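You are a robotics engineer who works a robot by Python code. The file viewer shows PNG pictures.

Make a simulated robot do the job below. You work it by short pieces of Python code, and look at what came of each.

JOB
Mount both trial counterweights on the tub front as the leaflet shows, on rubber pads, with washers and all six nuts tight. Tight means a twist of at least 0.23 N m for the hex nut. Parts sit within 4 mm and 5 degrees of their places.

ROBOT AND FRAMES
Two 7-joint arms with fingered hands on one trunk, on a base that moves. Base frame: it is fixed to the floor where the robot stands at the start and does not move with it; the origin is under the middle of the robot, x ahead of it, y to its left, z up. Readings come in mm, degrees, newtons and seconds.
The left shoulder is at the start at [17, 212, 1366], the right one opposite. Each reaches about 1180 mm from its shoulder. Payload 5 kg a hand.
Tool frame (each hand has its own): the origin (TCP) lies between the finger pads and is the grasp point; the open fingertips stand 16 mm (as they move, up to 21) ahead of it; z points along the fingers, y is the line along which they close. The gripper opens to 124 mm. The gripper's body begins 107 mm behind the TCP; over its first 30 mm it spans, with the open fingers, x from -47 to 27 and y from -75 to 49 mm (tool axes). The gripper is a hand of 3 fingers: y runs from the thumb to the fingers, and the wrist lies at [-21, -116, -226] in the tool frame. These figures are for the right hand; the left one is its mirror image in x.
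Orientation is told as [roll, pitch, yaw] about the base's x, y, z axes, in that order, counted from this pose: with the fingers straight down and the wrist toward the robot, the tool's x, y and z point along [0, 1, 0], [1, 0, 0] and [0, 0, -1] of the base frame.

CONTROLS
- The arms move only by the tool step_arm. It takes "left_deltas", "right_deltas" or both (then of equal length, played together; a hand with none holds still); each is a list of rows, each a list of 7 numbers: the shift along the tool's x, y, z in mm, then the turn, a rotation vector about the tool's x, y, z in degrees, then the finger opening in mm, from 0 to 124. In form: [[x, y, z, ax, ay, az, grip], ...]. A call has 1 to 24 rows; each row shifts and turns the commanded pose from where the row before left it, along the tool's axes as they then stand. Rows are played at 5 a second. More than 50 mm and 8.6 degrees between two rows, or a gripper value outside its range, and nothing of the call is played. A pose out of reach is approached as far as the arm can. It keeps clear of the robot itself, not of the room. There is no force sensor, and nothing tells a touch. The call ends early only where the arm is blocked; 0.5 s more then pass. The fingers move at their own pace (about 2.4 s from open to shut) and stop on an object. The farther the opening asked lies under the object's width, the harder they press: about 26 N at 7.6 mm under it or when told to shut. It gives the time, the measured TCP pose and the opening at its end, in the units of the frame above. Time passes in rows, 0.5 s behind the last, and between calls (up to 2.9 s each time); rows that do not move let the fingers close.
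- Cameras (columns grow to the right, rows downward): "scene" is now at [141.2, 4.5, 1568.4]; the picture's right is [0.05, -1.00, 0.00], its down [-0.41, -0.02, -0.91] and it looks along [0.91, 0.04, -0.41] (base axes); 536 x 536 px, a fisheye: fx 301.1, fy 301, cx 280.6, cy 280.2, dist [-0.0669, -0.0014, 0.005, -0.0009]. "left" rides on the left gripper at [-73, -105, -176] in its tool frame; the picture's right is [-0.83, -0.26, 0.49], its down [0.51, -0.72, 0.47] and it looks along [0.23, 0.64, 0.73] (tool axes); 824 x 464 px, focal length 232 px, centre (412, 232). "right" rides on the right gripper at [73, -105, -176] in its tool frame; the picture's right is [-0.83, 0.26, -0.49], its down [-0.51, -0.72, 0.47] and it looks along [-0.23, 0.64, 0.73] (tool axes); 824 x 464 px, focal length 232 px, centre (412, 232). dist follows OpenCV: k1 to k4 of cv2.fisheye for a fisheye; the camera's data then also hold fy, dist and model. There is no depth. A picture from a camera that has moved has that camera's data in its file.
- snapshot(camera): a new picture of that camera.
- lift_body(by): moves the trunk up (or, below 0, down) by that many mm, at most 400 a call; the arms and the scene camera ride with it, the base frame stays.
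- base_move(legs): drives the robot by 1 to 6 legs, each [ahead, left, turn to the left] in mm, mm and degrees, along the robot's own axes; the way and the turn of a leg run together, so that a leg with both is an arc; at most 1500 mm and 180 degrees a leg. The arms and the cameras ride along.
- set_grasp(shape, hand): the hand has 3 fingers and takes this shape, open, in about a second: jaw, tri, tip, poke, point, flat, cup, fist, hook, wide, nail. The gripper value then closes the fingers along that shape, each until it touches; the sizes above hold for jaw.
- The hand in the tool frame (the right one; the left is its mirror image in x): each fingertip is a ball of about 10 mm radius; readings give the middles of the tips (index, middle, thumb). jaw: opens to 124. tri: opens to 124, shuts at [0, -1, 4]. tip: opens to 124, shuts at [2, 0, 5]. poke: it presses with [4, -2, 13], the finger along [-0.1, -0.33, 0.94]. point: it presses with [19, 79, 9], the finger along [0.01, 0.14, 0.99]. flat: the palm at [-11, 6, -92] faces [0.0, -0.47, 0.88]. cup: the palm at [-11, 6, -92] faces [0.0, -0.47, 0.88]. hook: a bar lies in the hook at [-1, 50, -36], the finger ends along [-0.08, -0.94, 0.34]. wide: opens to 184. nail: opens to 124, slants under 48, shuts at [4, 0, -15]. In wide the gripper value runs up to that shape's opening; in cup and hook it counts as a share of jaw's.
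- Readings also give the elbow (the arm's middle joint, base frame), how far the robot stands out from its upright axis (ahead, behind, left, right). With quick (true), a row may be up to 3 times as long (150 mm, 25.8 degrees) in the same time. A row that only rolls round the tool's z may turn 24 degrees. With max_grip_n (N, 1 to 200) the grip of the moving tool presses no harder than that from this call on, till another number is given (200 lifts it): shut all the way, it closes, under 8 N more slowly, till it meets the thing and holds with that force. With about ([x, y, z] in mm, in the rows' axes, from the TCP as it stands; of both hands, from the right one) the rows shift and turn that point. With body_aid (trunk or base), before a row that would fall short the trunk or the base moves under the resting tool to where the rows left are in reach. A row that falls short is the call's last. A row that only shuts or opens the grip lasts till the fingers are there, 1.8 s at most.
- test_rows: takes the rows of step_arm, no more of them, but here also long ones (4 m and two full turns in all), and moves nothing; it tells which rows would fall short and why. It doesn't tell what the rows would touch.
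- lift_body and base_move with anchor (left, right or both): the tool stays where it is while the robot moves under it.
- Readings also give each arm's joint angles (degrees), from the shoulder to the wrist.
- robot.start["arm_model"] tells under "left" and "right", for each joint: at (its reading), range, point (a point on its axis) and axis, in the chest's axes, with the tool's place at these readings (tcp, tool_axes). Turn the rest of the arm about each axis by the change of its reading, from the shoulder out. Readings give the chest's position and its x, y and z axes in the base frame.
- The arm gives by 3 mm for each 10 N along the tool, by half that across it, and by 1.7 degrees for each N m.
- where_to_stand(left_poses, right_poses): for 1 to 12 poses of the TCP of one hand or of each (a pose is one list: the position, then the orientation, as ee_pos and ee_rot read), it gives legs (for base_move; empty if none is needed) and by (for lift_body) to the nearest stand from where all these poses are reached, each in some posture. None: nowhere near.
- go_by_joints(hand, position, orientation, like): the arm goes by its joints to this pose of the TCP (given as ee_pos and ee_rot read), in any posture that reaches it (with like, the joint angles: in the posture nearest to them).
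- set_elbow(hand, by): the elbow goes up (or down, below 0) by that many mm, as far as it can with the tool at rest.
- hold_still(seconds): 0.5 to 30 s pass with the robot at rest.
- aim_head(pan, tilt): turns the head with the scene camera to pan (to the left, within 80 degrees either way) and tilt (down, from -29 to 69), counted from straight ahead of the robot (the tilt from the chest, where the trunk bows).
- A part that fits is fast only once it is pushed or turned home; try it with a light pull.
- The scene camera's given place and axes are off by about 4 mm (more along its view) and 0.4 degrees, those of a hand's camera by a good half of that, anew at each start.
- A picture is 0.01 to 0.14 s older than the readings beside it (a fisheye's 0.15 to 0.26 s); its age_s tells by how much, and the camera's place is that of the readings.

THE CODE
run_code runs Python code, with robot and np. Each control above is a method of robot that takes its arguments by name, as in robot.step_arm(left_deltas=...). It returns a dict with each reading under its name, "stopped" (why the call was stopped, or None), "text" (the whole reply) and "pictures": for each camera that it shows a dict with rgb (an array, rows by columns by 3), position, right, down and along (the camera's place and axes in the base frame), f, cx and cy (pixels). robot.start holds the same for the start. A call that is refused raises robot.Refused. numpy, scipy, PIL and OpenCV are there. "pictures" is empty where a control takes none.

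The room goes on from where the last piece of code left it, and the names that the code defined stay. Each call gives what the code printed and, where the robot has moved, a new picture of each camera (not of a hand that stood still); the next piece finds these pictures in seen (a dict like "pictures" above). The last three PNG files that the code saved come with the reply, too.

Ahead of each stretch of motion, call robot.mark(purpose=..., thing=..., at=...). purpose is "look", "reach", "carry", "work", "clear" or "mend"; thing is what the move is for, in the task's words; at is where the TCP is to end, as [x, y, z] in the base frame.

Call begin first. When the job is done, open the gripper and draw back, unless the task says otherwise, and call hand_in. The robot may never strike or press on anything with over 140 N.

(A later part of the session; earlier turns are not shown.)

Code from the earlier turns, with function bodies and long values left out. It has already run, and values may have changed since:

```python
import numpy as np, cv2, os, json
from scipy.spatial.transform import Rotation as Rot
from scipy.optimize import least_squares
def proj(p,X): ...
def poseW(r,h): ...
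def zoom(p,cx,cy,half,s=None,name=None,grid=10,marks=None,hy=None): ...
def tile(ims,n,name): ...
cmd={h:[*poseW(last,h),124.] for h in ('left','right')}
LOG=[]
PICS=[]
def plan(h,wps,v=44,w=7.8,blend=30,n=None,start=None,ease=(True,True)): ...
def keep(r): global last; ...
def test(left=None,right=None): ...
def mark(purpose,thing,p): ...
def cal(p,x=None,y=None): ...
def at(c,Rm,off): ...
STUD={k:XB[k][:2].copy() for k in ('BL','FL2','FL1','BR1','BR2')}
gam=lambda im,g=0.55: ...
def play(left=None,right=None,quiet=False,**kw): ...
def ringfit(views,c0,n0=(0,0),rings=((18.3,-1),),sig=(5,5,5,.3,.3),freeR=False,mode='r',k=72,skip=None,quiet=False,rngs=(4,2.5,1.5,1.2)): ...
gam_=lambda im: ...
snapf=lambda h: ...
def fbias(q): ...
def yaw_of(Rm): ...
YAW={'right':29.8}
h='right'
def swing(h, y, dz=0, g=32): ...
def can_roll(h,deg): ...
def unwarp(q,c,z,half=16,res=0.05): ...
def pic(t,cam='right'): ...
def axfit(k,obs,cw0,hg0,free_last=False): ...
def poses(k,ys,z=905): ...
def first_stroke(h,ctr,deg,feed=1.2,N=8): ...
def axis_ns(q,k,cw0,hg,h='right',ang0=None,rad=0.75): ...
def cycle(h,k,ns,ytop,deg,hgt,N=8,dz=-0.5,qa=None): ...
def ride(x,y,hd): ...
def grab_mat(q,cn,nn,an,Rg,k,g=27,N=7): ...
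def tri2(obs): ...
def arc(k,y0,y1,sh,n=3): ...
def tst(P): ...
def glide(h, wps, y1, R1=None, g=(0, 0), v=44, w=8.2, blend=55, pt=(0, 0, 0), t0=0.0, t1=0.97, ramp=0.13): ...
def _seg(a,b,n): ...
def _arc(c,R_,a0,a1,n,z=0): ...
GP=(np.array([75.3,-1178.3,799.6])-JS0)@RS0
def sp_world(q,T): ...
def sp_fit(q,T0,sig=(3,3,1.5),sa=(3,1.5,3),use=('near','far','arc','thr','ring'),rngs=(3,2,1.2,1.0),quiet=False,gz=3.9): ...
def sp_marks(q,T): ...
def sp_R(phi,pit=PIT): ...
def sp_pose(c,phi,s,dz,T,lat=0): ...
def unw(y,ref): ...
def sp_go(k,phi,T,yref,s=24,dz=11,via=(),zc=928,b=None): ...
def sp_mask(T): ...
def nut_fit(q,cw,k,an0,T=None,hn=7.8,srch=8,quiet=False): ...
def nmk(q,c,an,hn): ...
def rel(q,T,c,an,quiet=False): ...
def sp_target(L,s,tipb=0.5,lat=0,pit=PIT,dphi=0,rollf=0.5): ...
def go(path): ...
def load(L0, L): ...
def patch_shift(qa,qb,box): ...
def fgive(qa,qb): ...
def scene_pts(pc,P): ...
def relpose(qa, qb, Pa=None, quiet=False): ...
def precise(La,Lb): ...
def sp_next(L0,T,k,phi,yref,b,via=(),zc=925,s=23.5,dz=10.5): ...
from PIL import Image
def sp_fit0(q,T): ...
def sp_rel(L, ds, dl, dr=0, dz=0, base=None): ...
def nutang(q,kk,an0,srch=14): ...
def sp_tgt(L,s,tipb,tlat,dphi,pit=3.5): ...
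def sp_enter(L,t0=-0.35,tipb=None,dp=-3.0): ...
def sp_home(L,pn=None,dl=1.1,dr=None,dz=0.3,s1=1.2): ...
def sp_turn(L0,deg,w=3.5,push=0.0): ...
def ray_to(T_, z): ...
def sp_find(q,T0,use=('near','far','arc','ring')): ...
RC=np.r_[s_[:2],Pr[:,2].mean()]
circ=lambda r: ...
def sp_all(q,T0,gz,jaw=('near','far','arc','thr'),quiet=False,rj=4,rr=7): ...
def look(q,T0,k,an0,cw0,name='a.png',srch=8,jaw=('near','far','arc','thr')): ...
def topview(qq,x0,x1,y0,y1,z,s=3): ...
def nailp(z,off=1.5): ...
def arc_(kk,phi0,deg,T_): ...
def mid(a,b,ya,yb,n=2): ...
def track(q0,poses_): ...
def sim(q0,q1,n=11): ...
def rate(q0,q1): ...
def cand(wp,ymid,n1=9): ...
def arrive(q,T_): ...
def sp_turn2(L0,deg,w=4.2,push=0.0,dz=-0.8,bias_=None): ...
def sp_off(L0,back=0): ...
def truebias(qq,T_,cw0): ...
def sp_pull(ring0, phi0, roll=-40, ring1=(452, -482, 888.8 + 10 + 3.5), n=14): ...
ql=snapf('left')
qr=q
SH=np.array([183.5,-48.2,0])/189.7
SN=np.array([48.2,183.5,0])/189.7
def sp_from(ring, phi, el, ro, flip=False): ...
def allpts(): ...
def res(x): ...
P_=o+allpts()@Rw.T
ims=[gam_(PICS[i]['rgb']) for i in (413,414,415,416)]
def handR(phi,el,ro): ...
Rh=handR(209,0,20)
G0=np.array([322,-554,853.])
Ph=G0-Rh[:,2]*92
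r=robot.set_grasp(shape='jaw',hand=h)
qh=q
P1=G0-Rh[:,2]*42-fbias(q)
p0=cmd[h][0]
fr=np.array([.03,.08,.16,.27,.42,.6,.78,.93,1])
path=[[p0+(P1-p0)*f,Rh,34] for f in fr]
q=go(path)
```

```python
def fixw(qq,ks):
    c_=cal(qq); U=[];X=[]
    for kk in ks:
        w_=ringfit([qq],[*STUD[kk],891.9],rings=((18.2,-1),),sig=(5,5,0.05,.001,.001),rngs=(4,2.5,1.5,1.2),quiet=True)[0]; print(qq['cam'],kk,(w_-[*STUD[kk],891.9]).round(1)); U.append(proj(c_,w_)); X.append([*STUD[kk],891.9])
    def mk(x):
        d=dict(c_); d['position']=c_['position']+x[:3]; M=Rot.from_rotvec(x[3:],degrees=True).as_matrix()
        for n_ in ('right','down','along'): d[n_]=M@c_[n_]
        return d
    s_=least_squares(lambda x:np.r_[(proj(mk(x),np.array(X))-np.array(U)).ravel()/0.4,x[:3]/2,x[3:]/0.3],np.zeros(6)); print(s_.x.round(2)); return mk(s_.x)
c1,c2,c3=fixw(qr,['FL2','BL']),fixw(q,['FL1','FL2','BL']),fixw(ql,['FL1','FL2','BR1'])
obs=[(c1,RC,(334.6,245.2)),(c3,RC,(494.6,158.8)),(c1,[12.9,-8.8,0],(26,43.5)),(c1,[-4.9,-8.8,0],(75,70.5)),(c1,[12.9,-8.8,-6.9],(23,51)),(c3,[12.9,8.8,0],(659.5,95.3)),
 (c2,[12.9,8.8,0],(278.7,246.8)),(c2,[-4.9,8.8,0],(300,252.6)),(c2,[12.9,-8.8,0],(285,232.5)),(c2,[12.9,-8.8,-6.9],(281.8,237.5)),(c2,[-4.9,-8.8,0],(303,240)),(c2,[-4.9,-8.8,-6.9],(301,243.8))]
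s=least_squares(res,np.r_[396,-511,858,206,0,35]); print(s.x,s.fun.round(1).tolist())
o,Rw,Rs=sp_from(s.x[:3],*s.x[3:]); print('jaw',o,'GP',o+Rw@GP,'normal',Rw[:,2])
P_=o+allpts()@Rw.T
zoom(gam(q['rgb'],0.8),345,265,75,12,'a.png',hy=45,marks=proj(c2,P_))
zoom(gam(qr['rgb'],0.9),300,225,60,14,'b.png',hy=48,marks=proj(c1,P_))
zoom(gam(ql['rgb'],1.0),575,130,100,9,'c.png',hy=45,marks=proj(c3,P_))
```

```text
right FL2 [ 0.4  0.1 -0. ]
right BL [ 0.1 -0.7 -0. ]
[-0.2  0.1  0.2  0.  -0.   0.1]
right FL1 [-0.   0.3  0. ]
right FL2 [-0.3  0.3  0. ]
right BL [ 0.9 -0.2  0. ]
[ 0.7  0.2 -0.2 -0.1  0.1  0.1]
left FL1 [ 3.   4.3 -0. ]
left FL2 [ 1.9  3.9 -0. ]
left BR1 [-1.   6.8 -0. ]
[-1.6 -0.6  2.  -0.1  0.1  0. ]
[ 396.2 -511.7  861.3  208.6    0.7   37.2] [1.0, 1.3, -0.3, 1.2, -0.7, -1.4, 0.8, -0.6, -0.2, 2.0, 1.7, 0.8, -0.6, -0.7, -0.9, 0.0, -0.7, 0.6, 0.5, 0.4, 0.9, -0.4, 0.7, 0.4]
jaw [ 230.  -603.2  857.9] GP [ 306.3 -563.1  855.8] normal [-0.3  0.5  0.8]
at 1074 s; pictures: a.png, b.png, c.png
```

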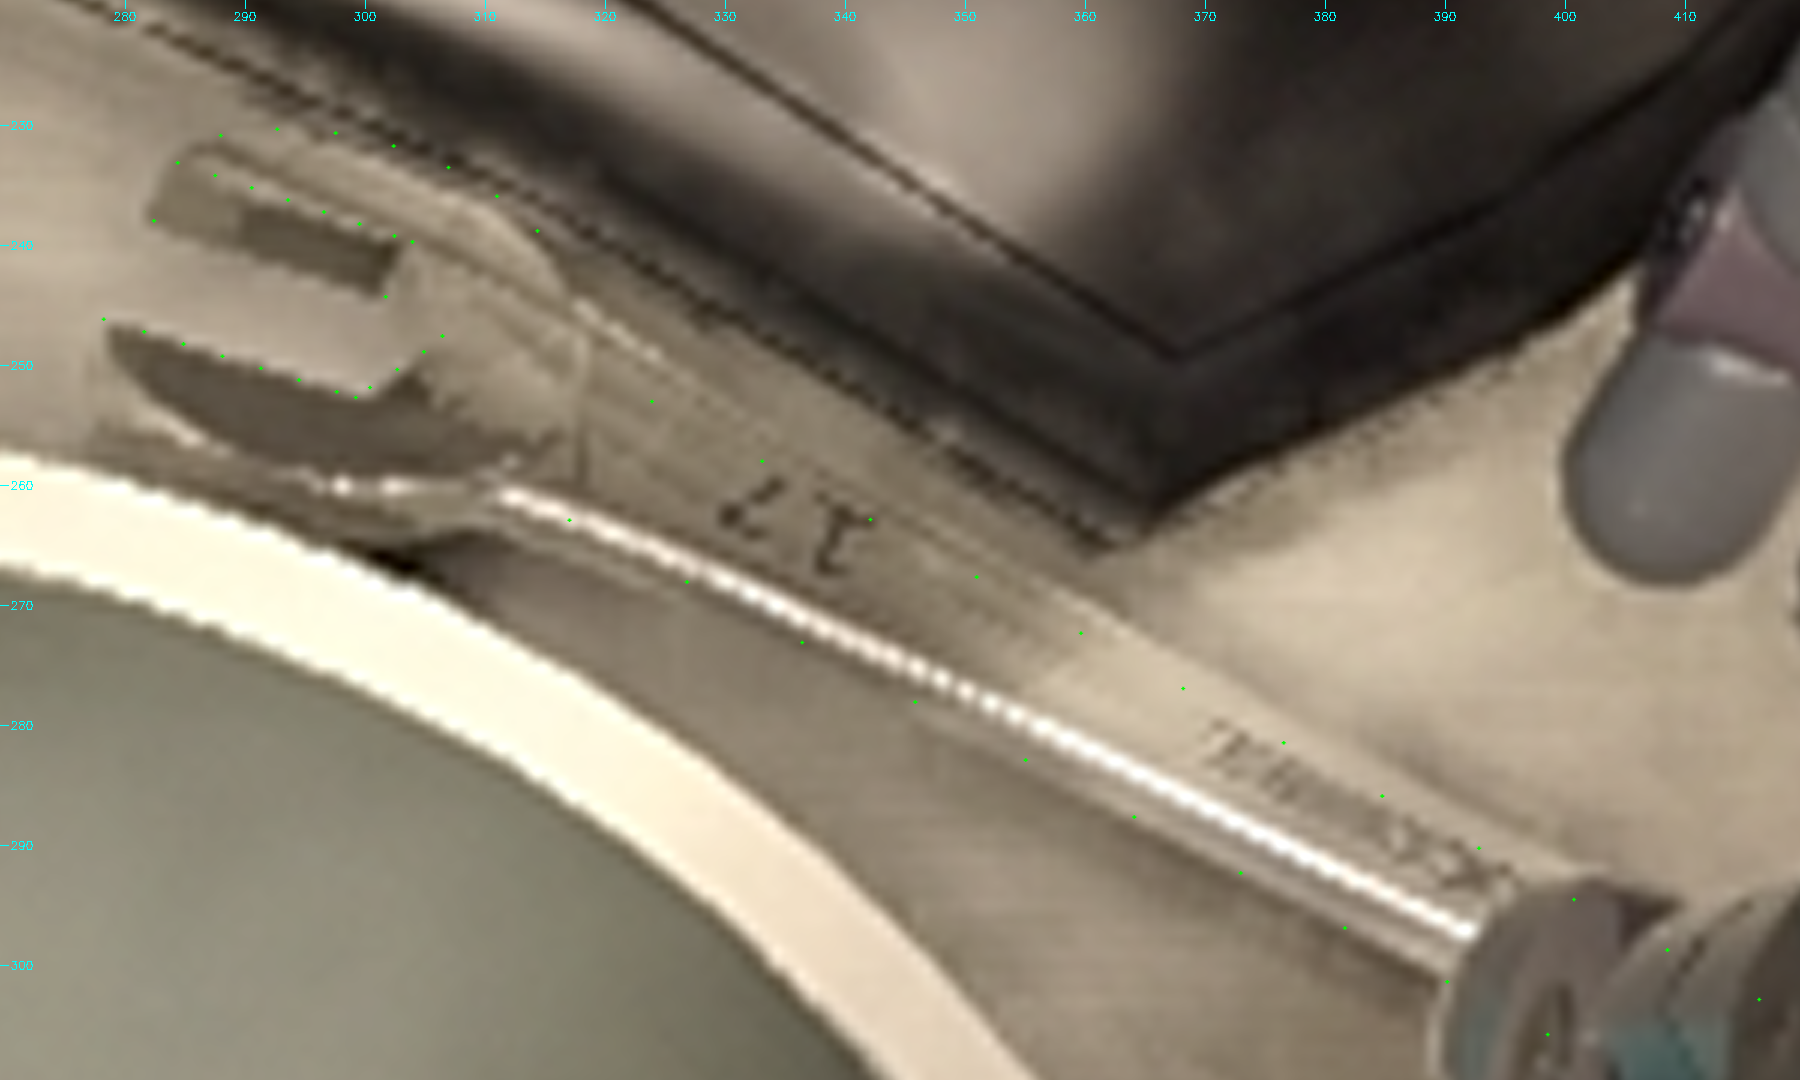

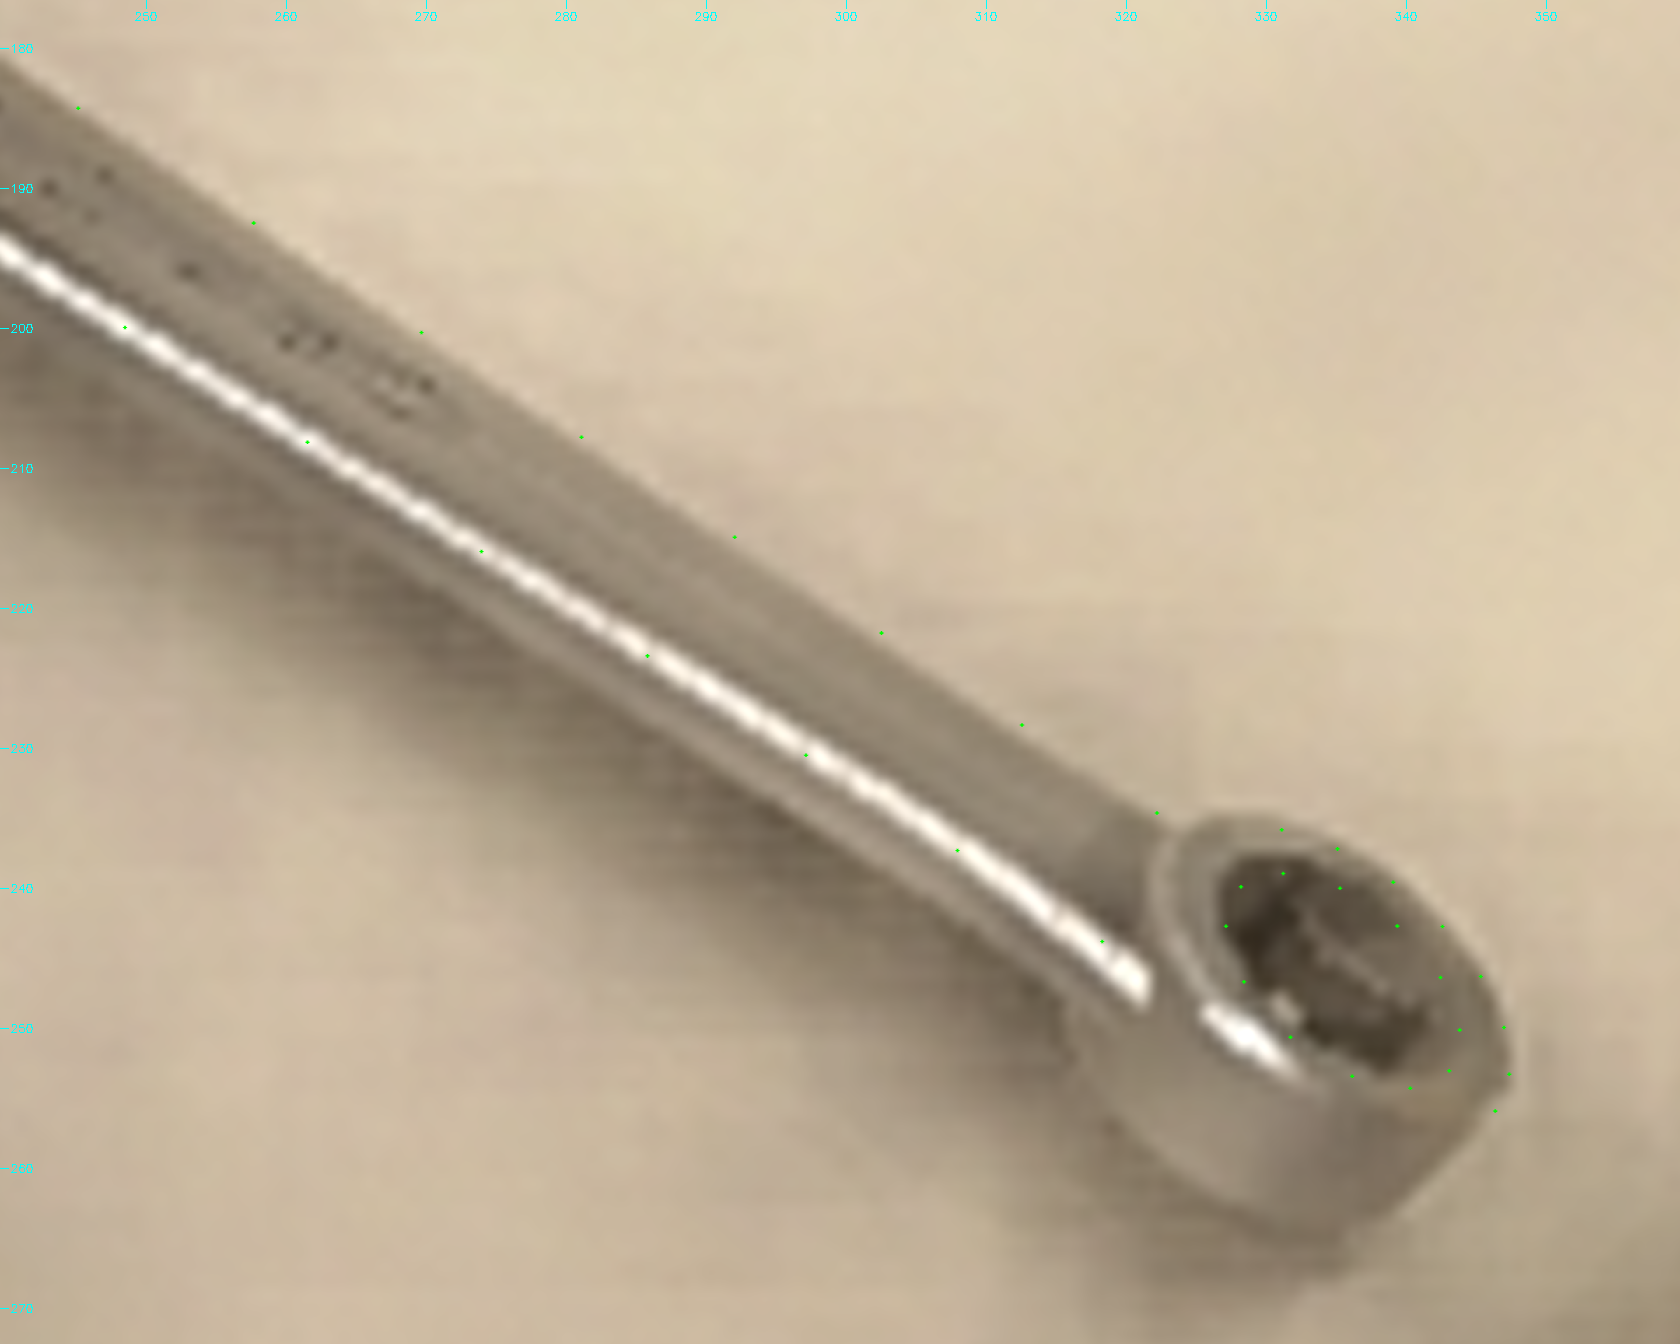

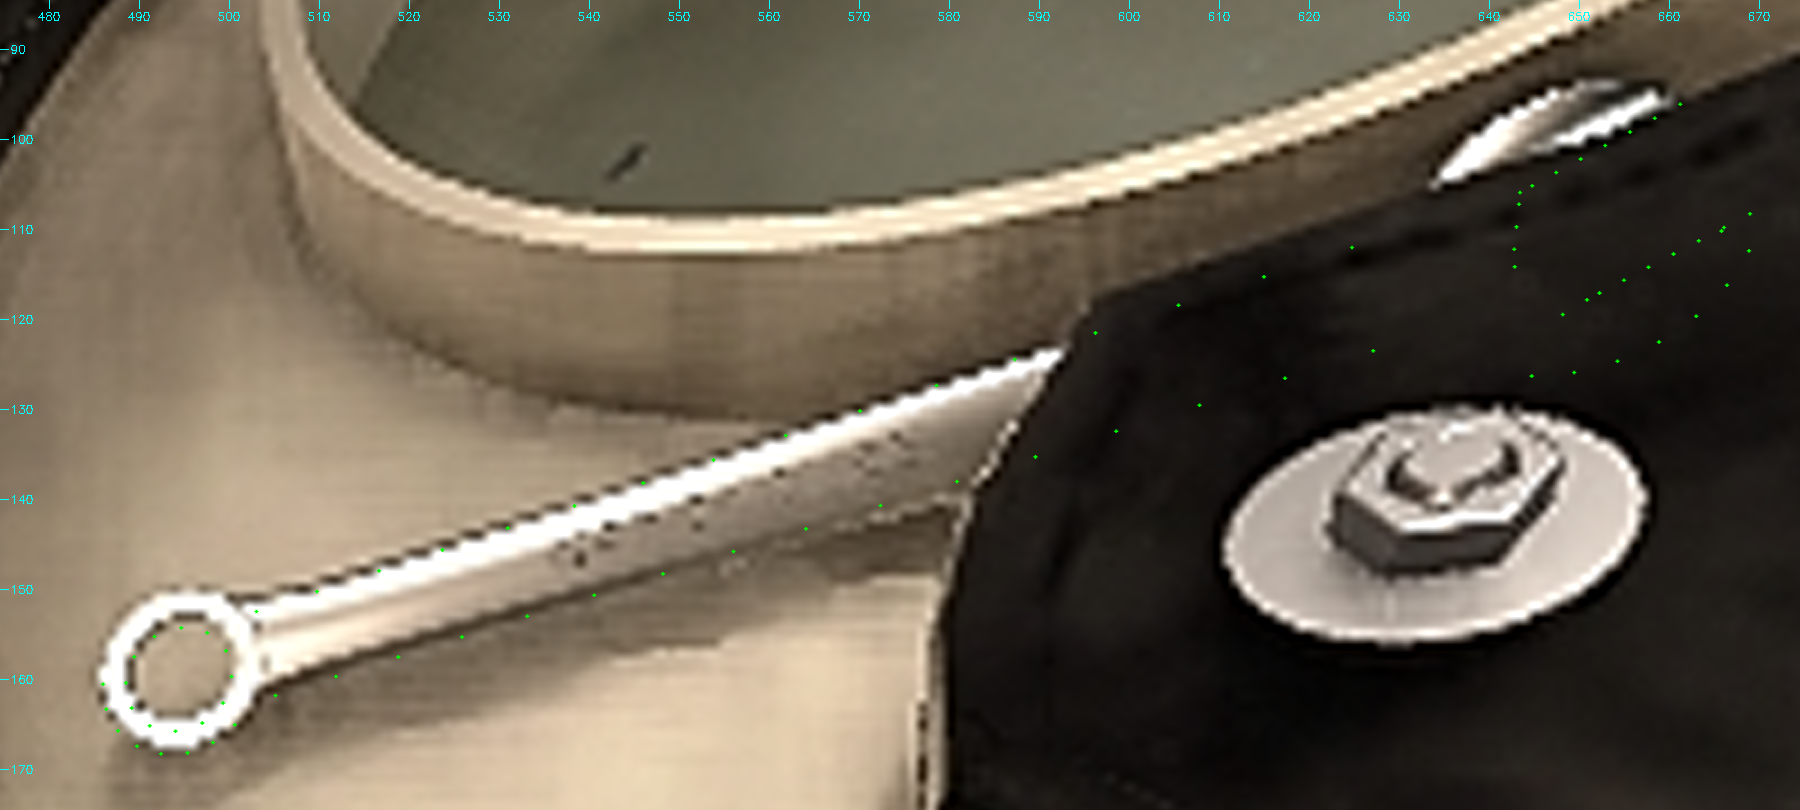

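```python
p,Rm=poseW(q['read'],'right')
def toolview(qq,x,sc=7,y0=-70,y1=100,z0=-100,z1=20):
    p,Rm=poseW(qq['read'],'right'); ys=np.arange(y0,y1,1/sc); zs=np.arange(z0,z1,1/sc); Z,Y=np.meshgrid(zs,ys,indexing='ij')
    U=proj(cal(qq),p+np.stack([np.full_like(Y,x),Y,Z],-1)@Rm.T).astype(np.float32); im=np.ascontiguousarray(gam_(cv2.remap(qq['rgb'],U[...,0],U[...,1],cv2.INTER_CUBIC)))
    for y in range(y0,y1,10): cv2.line(im,((y-y0)*sc,0),((y-y0)*sc,8),(0,255,255)); cv2.putText(im,str(y),((y-y0)*sc-10,20),0,0.4,(0,255,255))
    for z in range(z0,z1,10): cv2.line(im,(0,(z-z0)*sc),(8,(z-z0)*sc),(0,255,255)); cv2.putText(im,str(z),(10,(z-z0)*sc+4),0,0.4,(0,255,255))
    return im
Image.fromarray(toolview(q,8)).save('a.png')
tile([topview(qh,200,400,-640,-440,884,s=4),topview(qr,200,400,-640,-440,884,s=4)],2,'b.png')
ql2=snapf('left'); zoom(gam_(ql2['rgb']),540,130,110,8,'c.png',hy=80,grid=20)
```

```text
at 1074 s; pictures: a.png, b.png, c.png
```

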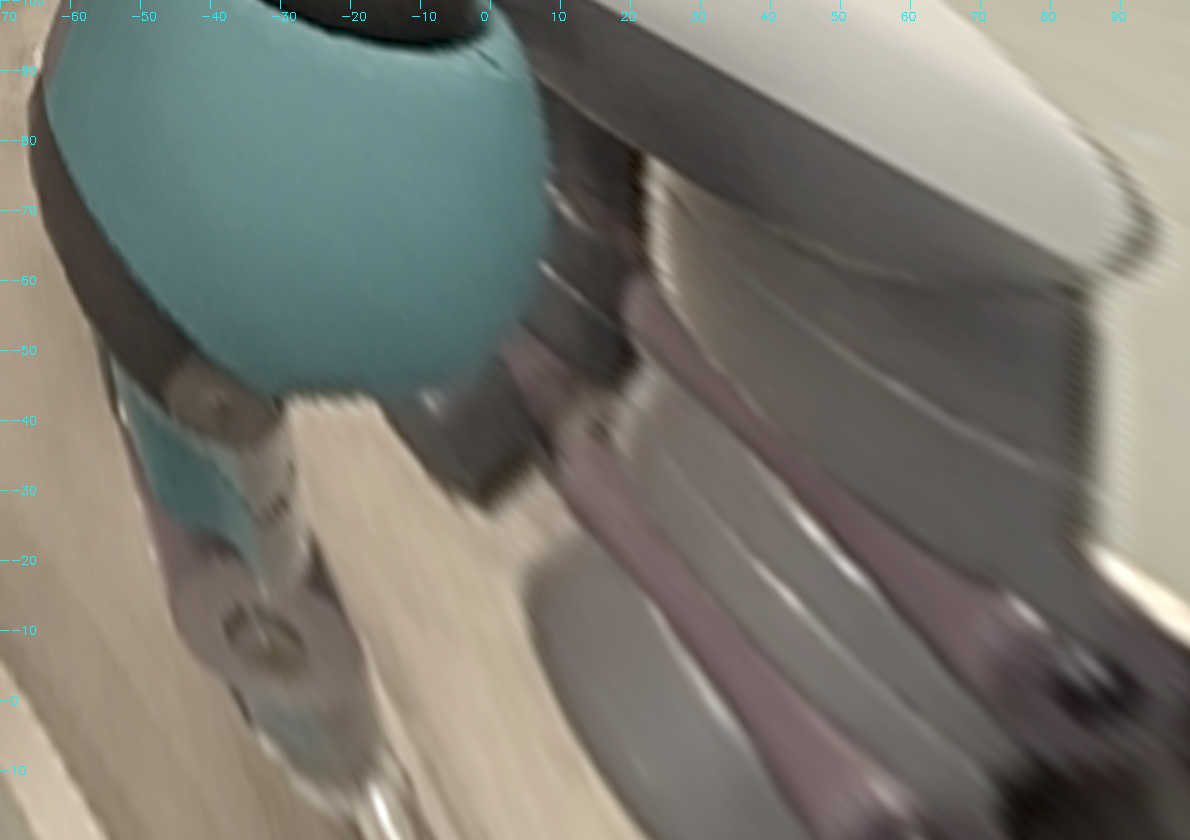

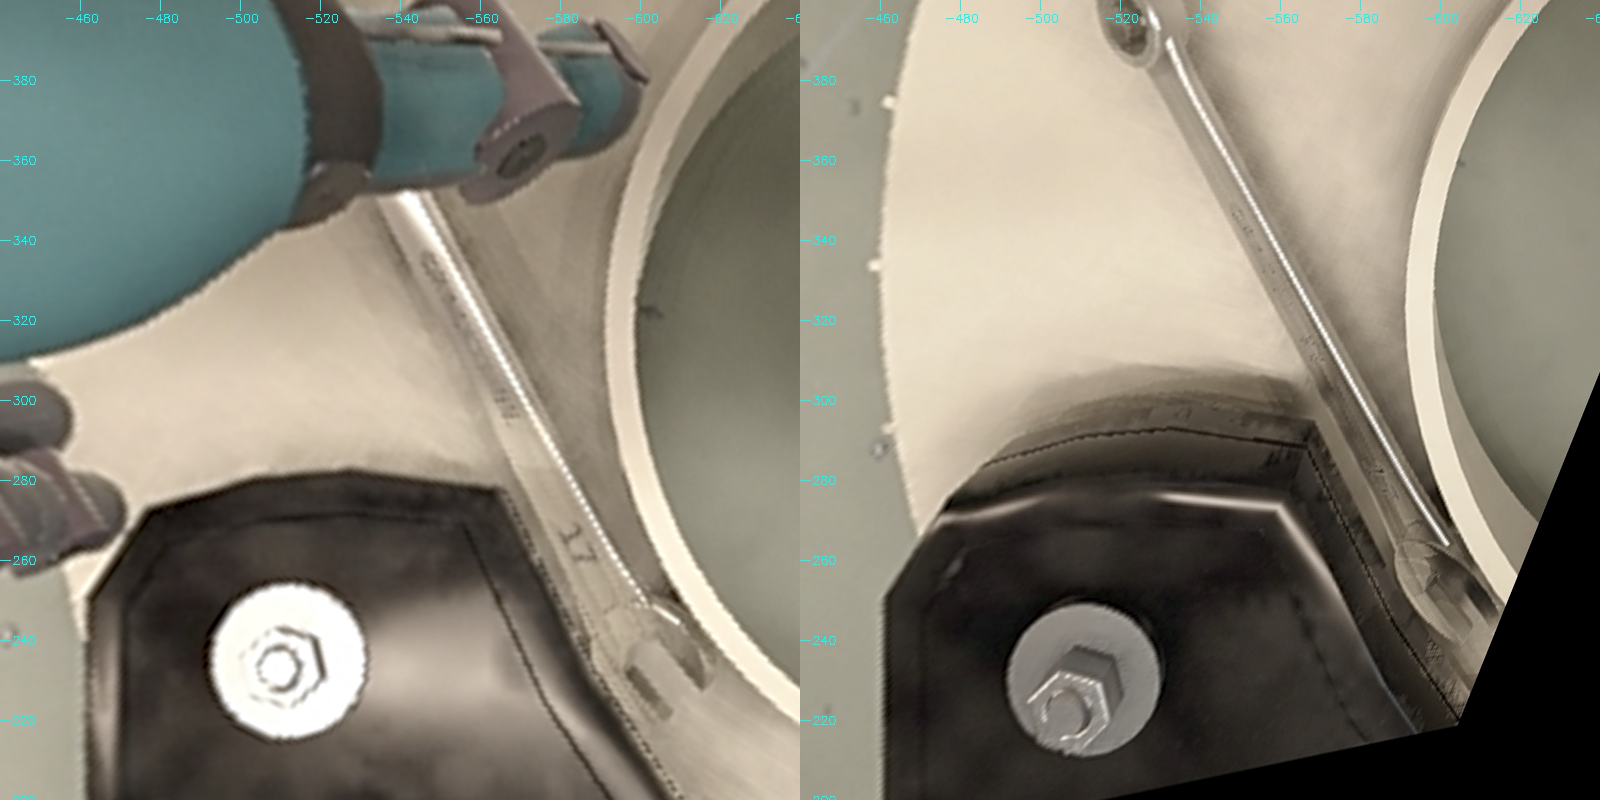

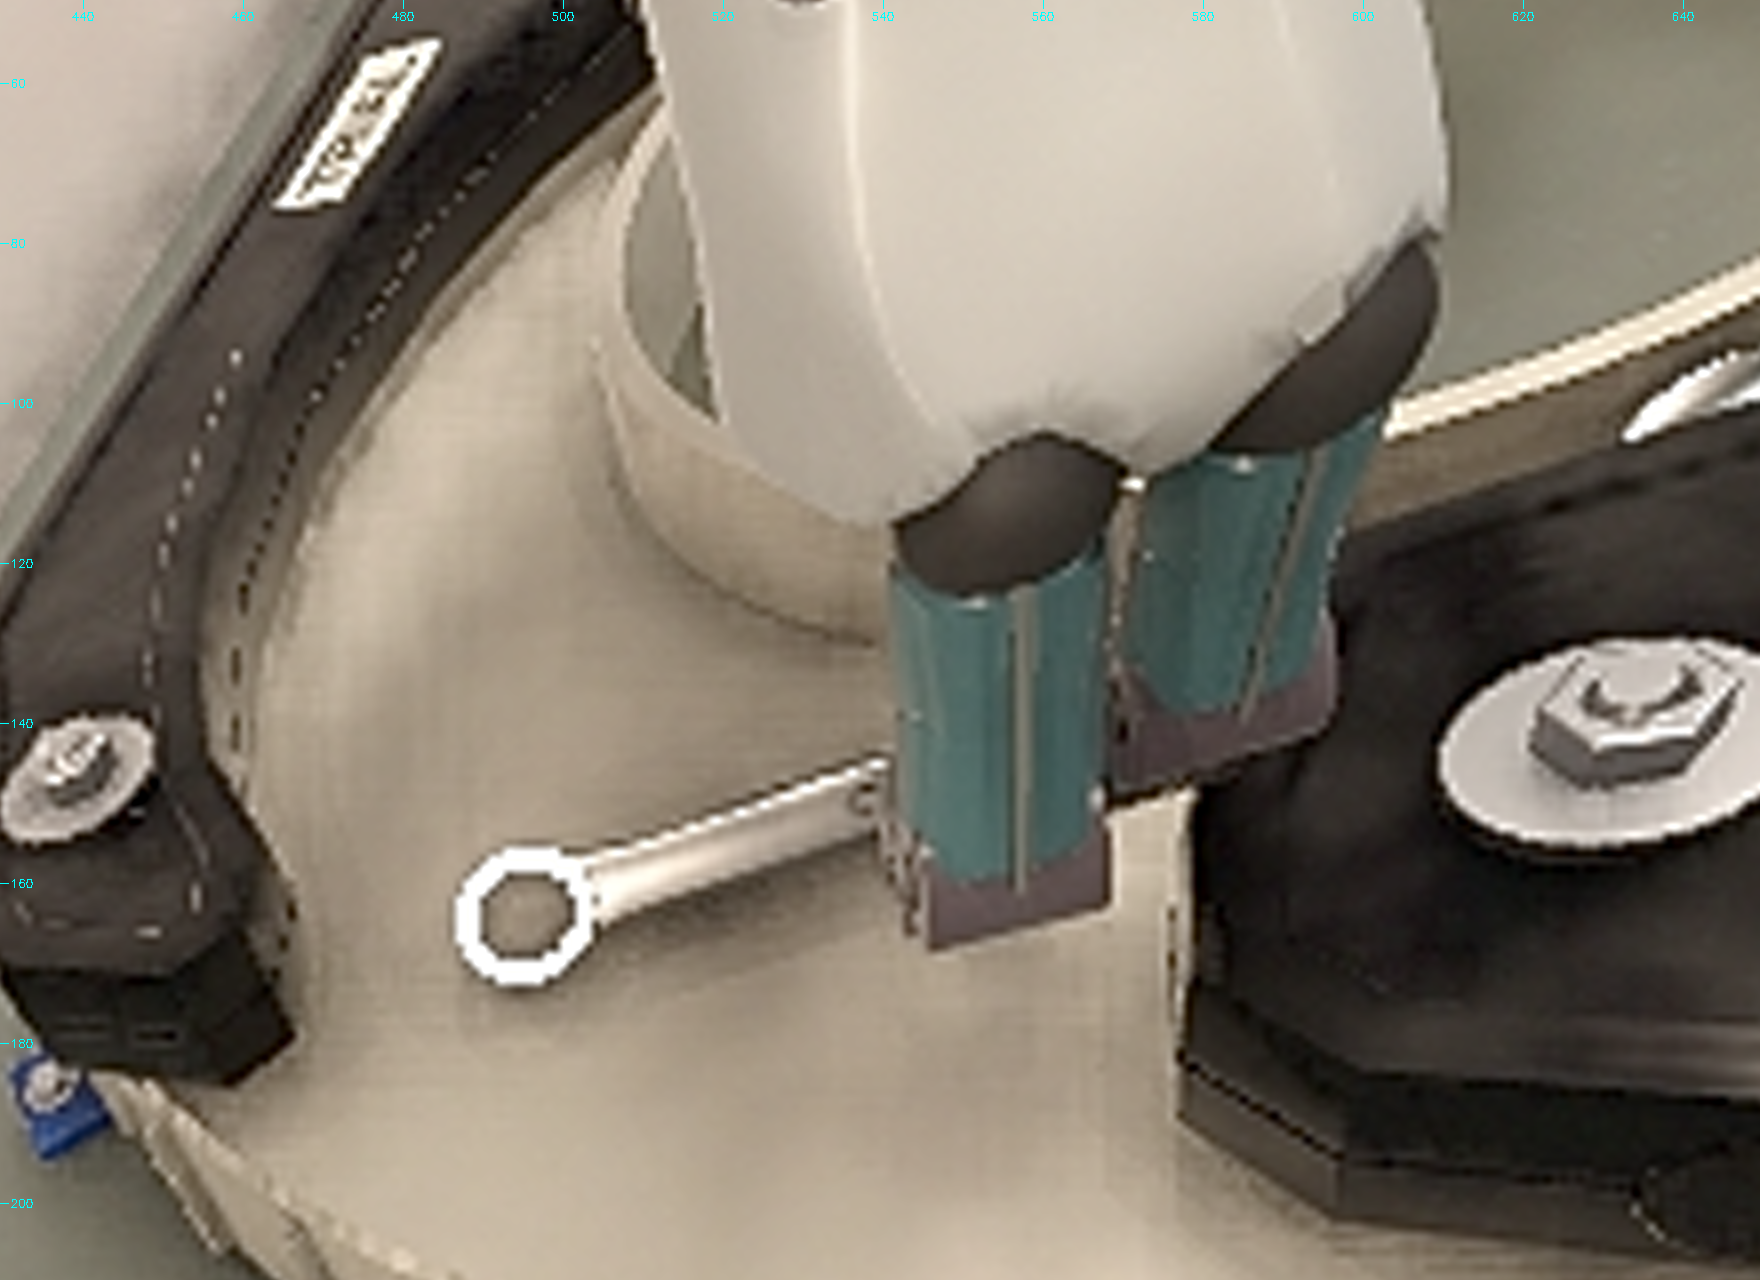

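```python
c4=fixw(ql2,['FL1','FL2','BL'])
print(proj(c4,s.x[:3]),proj(c3,s.x[:3]))
tile([zoom(gam(ql2['rgb'],1.0),515,160,40,11,hy=25,marks=proj(c4,P_)),zoom(gam(ql['rgb'],1.0),515,155,40,11,hy=25,marks=proj(c3,P_))],2,'a.png')
```

```text
left FL1 [ 3.3  2.5 -0. ]
left FL2 [ 2.2  2.1 -0. ]
left BL [ 0.2  1.4 -0. ]
[-1.4  1.   2.  -0.1  0.1 -0.1]
[493.5 159.8] [494.3 160. ]
at 1074 s; pictures: a.png
```

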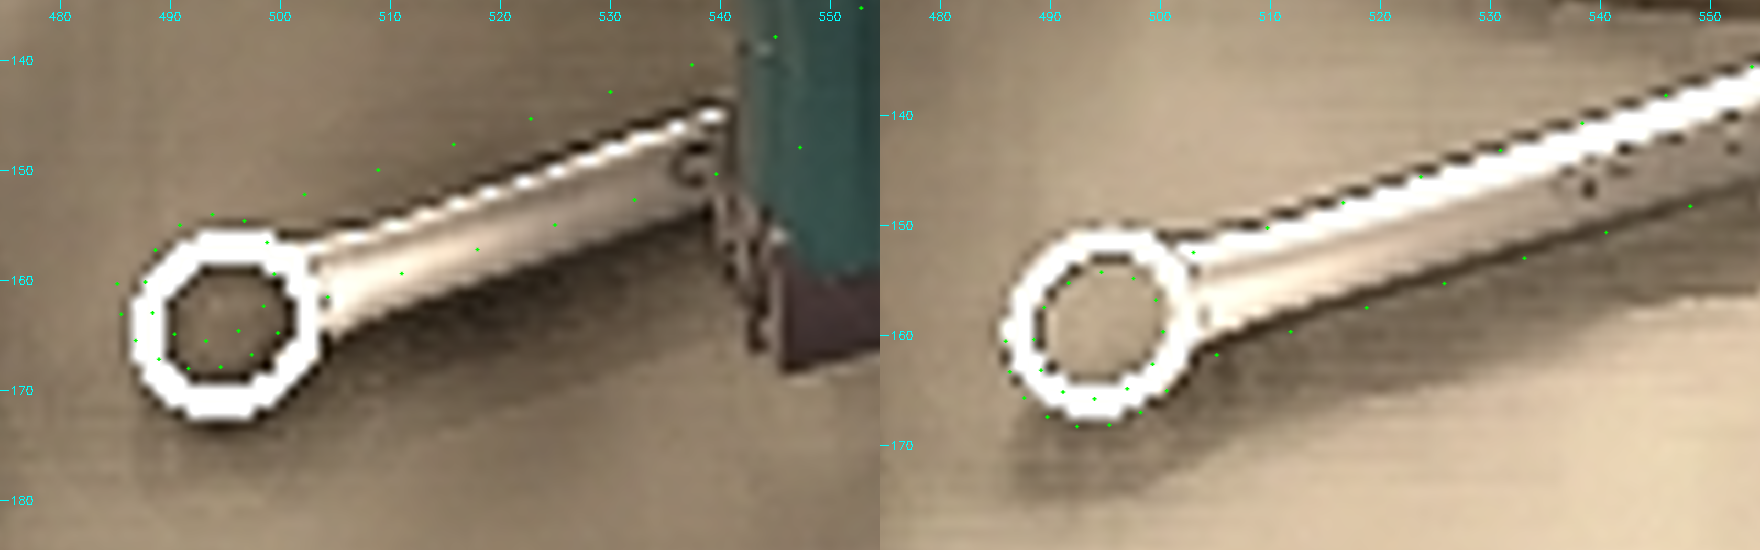

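```python
obs=[(c4,RC,(495.1,164.0)),(c2,[12.9,8.8,0],(278.7,246.8)),(c2,[-4.9,8.8,0],(300,252.6)),(c2,[12.9,-8.8,0],(285,232.5)),(c2,[12.9,-8.8,-6.9],(281.8,237.5)),(c2,[-4.9,-8.8,0],(303,240)),(c2,[-4.9,-8.8,-6.9],(301,243.8))]
def dline(c_,A,B,u):
    a,b=proj(c_,A),proj(c_,B); d=(b-a)/np.linalg.norm(b-a); return d[0]*(u[1]-a[1])-d[1]*(u[0]-a[0])
def res2(x):
    o,Rw,_=sp_from(x[:3],*x[3:6]); e=[proj(c_,o+Rw@np.array(P,float))-u_ for c_,P,u_ in obs]
    def L(w0,w1,z): return o+Rw@(-SH*20+SN*w0+[0,0,z]),o+Rw@(-SH*175+SN*w1+[0,0,z])
    w0,w1=x[6:8]; up_,lo_=L(w0,w1,-0.7),L(-w0,-w1,-0.7)
    e.append([dline(c2,*up_,(312,261.2)),dline(c2,*up_,(392,297.6)),dline(c2,*lo_,(321,246.5)),dline(c2,*lo_,(360,269.5)),dline(c2,*lo_,(400,291.6)),dline(c4,*up_,(506,156)),dline(c4,*up_,(539,144.2)),dline(c4,*lo_,(505,164.6)),dline(c4,*lo_,(538,153.6))])
    return np.concatenate(e)
s=least_squares(res2,np.r_[396,-506,856,208,0,35,9,6]); print(s.x,s.fun.round(1).tolist())
o,Rw,Rs=sp_from(s.x[:3],*s.x[3:6]); print('jaw',o,'GP',o+Rw@GP,'normal',Rw[:,2],'s122',o+Rw@(-SH*122+[0,0,-3.4]))
P_=o+allpts()@Rw.T
zoom(gam(q['rgb'],0.8),345,265,75,12,'a.png',hy=45,marks=proj(c2,P_))
```

```text
[ 393.3 -506.7  857.   210.2   -0.5   38.    10.4    5. ] [-0.4, 0.1, 0.0, -0.8, -0.2, -0.5, -0.9, 0.4, 0.3, 0.3, 0.8, -0.9, 0.5, -0.0, -0.4, -0.7, -1.3, 0.3, 0.6, 0.8, -0.3, -0.5, 0.2]
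jaw [ 229.7 -602.8  857.4] GP [ 304.8 -560.7  853.6] normal [-0.3  0.5  0.8] s122 [ 336.2 -543.3  853.7]
at 1074 s; pictures: a.png
```

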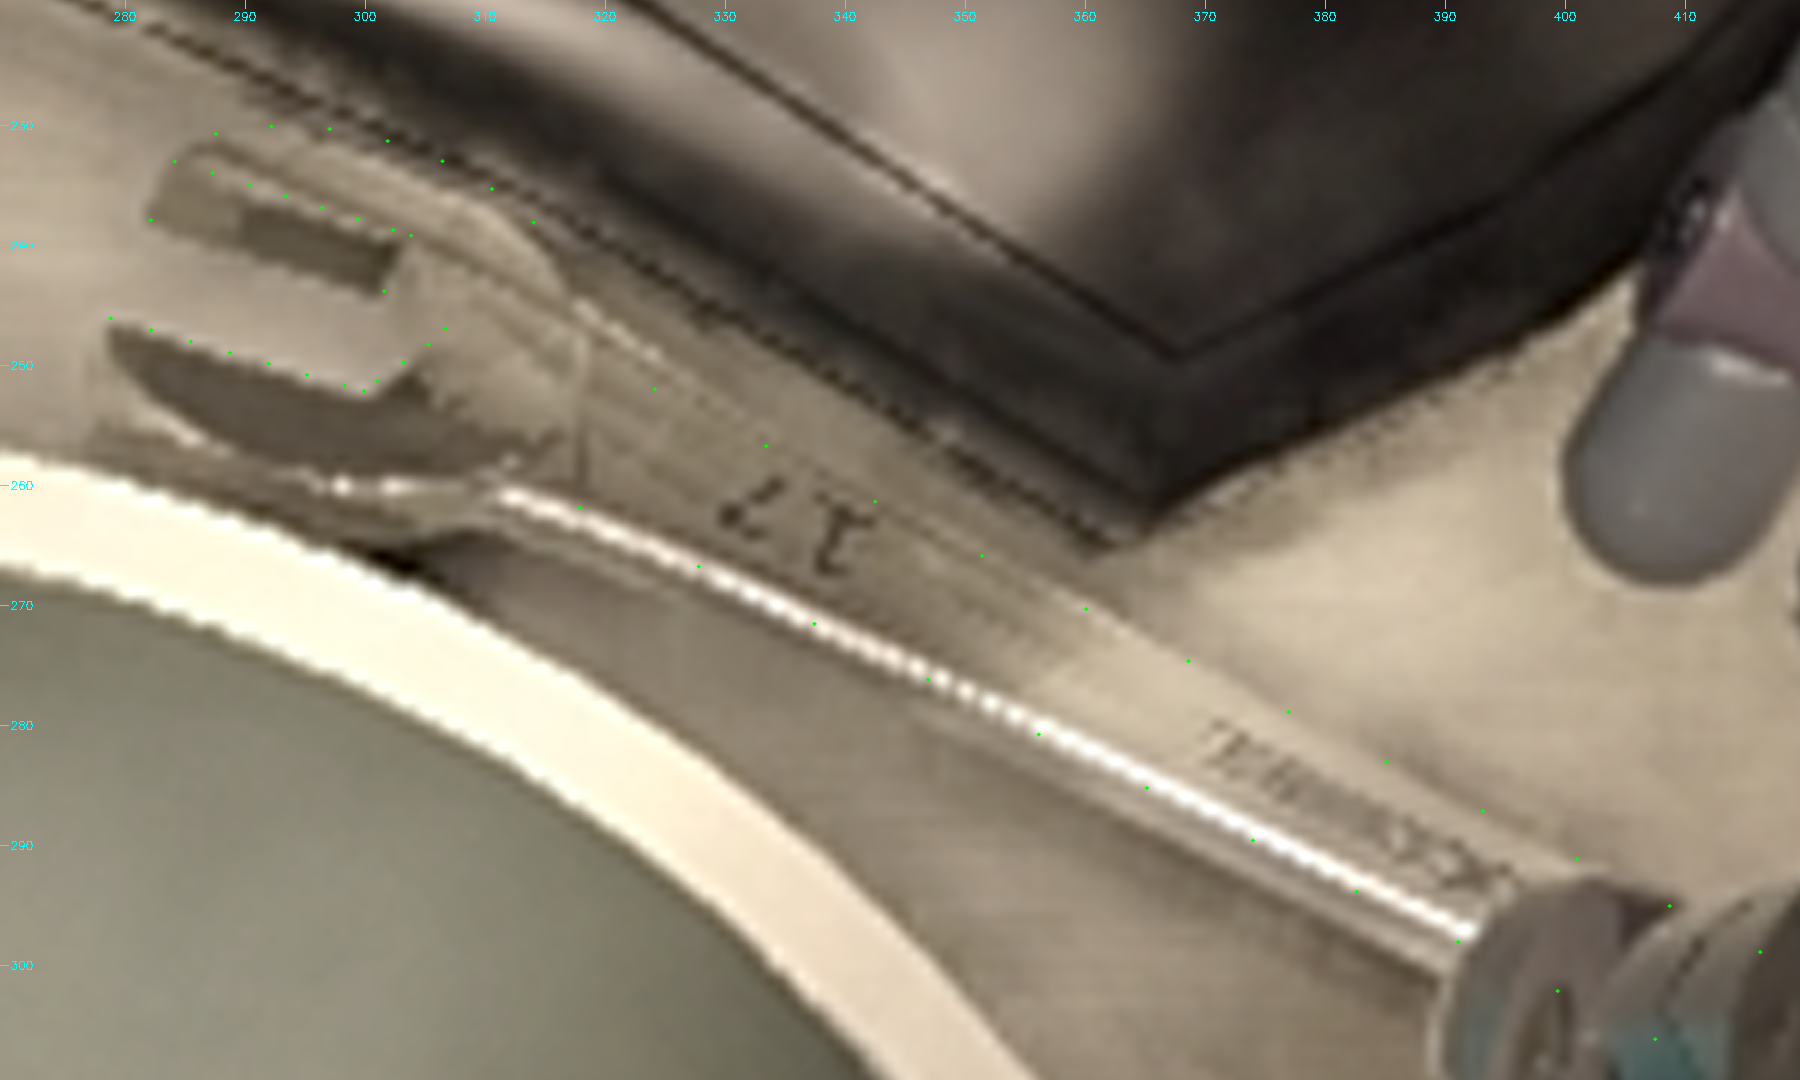

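```python
Cg=o+Rw@(-SH*122+[0,0,-3.4]); Rh=handR(210.2,-0.5,12); Pg=at(Cg,Rh,[0,-0.5,4.0]); print(Pg)
b=np.array([2,1.5,3.5]); Pa=Pg+[0,0,6]-b
path=plan(h,[(Pa-Rh[:,2]*22,Rh,27),(Pa,Rh,26)],v=18,blend=14)
print([np.round(x[0],1).tolist() for x in path])
mark('mend','spanner',Pg)
q=go(path); p,Rm=poseW(q['read'],h); print('shaft in tool',Rm.T@(Cg-p),'tips z',(p+np.array(q['read']['right_fingertips'])@Rm.T).round(1).tolist())
c5=fixw(q,['FL1','FL2','BL'])
zoom(gam(q['rgb'],0.8),355,260,90,10,'a.png',hy=55,marks=proj(c5,P_))
```

```text
[ 335.6 -542.2  857.5]
[[319.6, -540.8, 887.7], [330.4, -540.5, 878.3], [333.0, -542.5, 865.9], [333.6, -543.7, 860.0]]
t 1075.0 yaw 120.3 g 27.7 [[9.0, 22.1, 5.0], [-14.4, 22.7, 5.1], [0.0, -22.9, 2.9]] bias [ 4.  -0.9  0.2] dyaw -0.61
shaft in tool [0.6 3.1 6. ] tips z [[319.6, -531.1, 850.6], [339.7, -519.1, 850.4], [349.0, -564.5, 862.2]]
right FL1 [ 0.6  0.1 -0. ]
right FL2 [ 0.2 -0.1  0. ]
right BL [ 0.3 -0.8  0. ]
[ 0.4  0.3  0.3 -0.   0.1  0.2]
at 1075 s; pictures: scene, right, a.png
```

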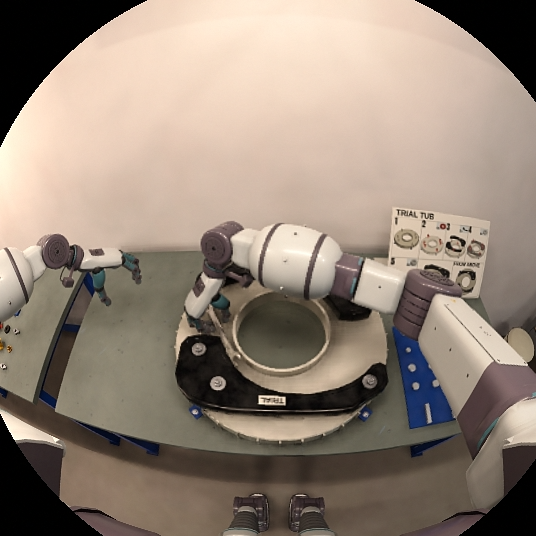

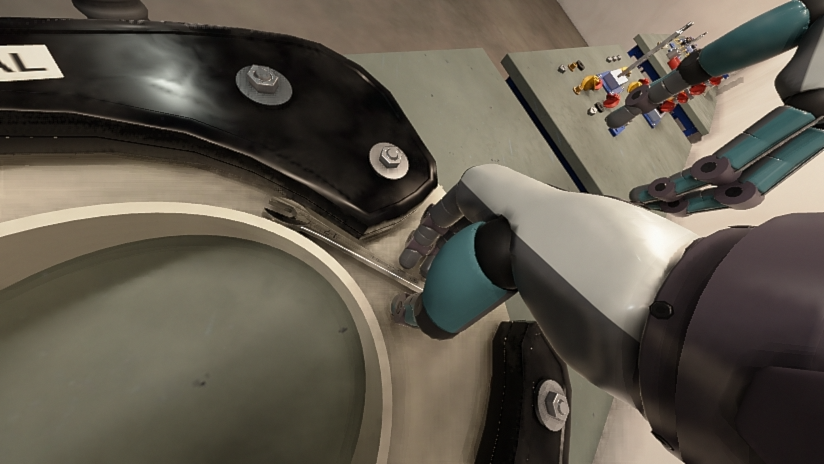

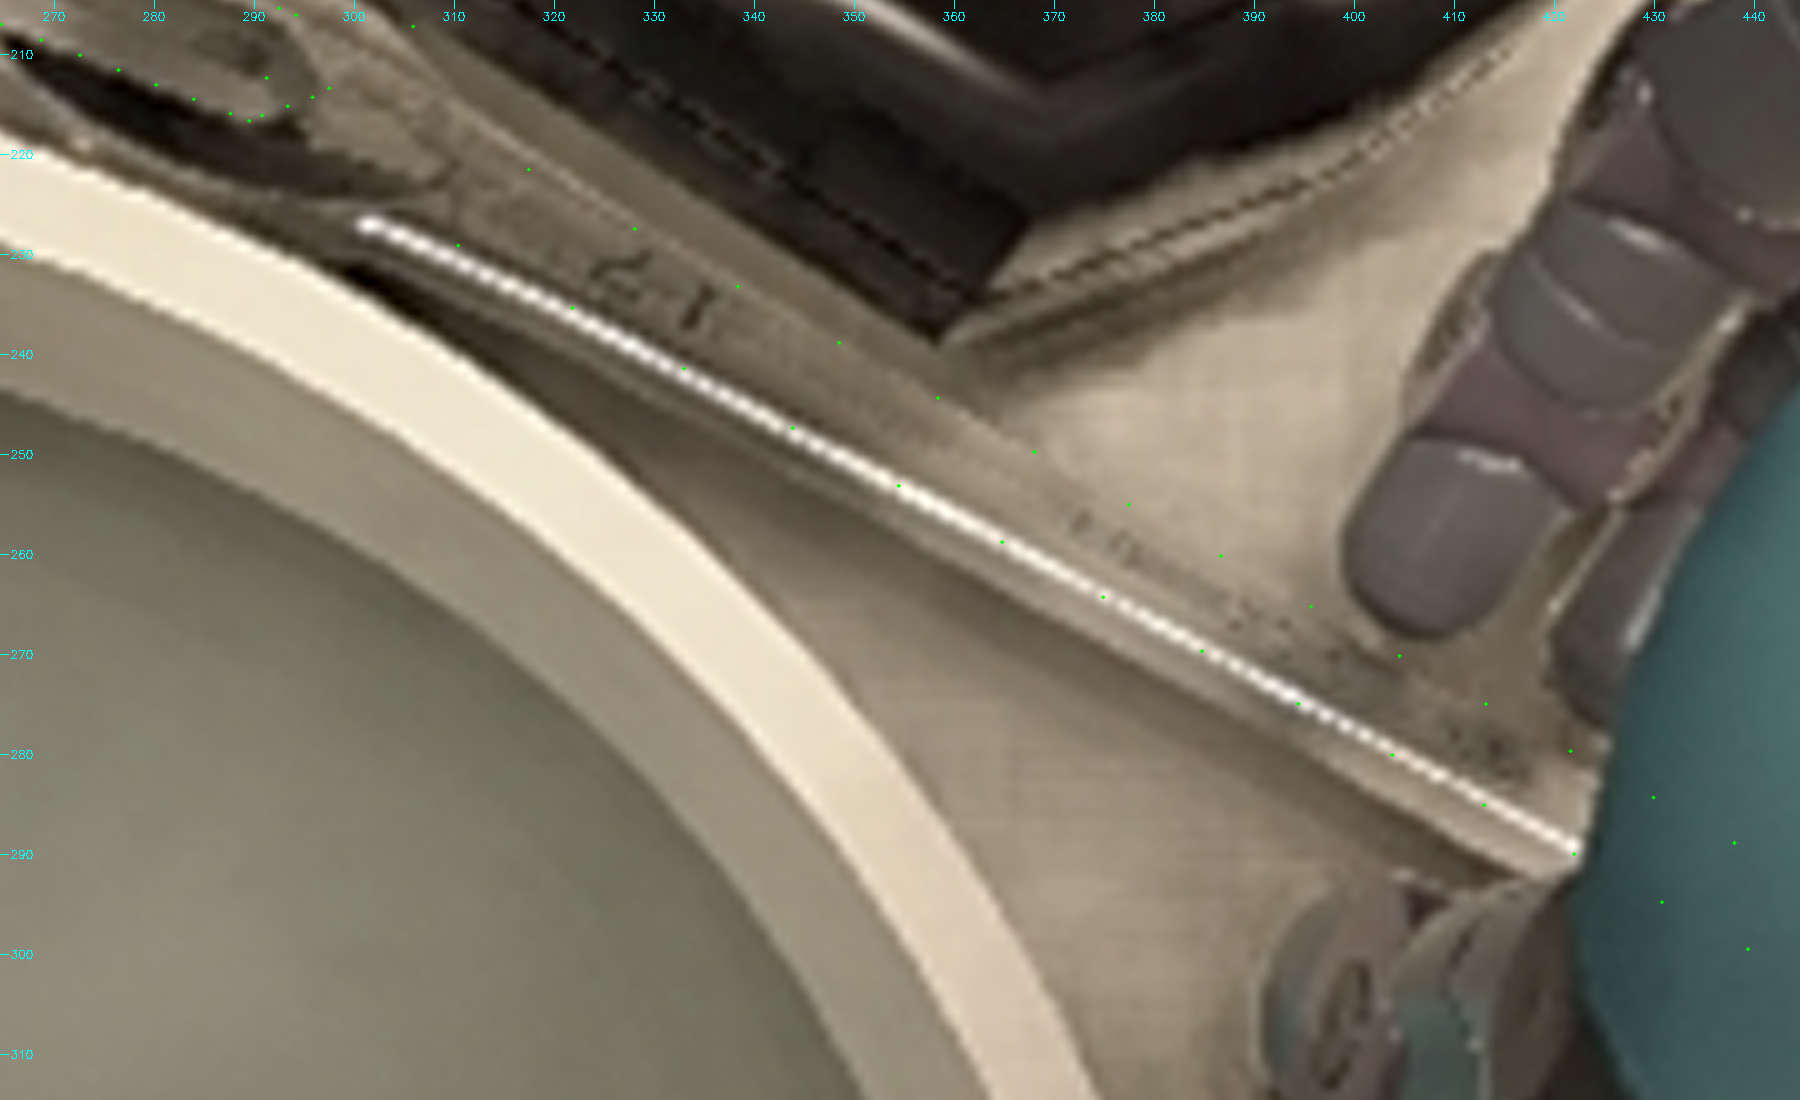

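```python
p0=cmd[h][0]
path=[[p0+Rh@[0,1.8,0.4],Rh,0],[p0+Rh@[0,3.3,1.2],Rh,0],[p0+Rh@[0,3.5,2.0],Rh,0],[p0+Rh@[0,3.5,2.0],Rh,0]]
mark('mend','spanner',Pg)
r=play(right=path,quiet=True,max_grip_n=18); q=snapf(h)
p,Rm=poseW(q['read'],h); print(r['t'],r['right_grip_width'],r['right_fingertips'],'bias',fbias(q),'shaft in tool',Rm.T@(Cg-p),'tips z',(p+np.array(q['read']['right_fingertips'])@Rm.T).round(1).tolist())
c5=fixw(q,['FL1','FL2','BL']); ql3=snapf('left'); c6=fixw(ql3,['FL1','FL2','BL'])
zoom(gam(q['rgb'],0.8),345,250,90,10,'a.png',hy=60,marks=proj(c5,P_))
zoom(gam(ql3['rgb'],1.0),575,130,100,9,'b.png',hy=50,marks=proj(c6,P_))
```

```text
1076.3 2.7 [[8.9, 10.0, 5.3], [-16.0, 9.7, 6.0], [0.1, -16.9, 3.7]] bias [ 2.6 -0.3  4.3] shaft in tool [-0.4 -0.7  8.3] tips z [[322.6, -538.3, 854.3], [344.5, -526.3, 853.7], [343.1, -556.4, 861.6]]
right FL1 [-0.5 -0.1 -0. ]
right FL2 [-0.8 -0.2  0. ]
right BL [-0.1 -0.7  0. ]
[ 1.   0.6 -0.  -0.   0.1  0.1]
left FL1 [ 3.3  3.4 -0. ]
left FL2 [ 2.2  3.  -0. ]
left BL [0.8 2.5 0. ]
[-1.1 -0.   1.5 -0.1  0.1 -0.1]
at 1076 s; pictures: scene, right, a.png, b.png
```

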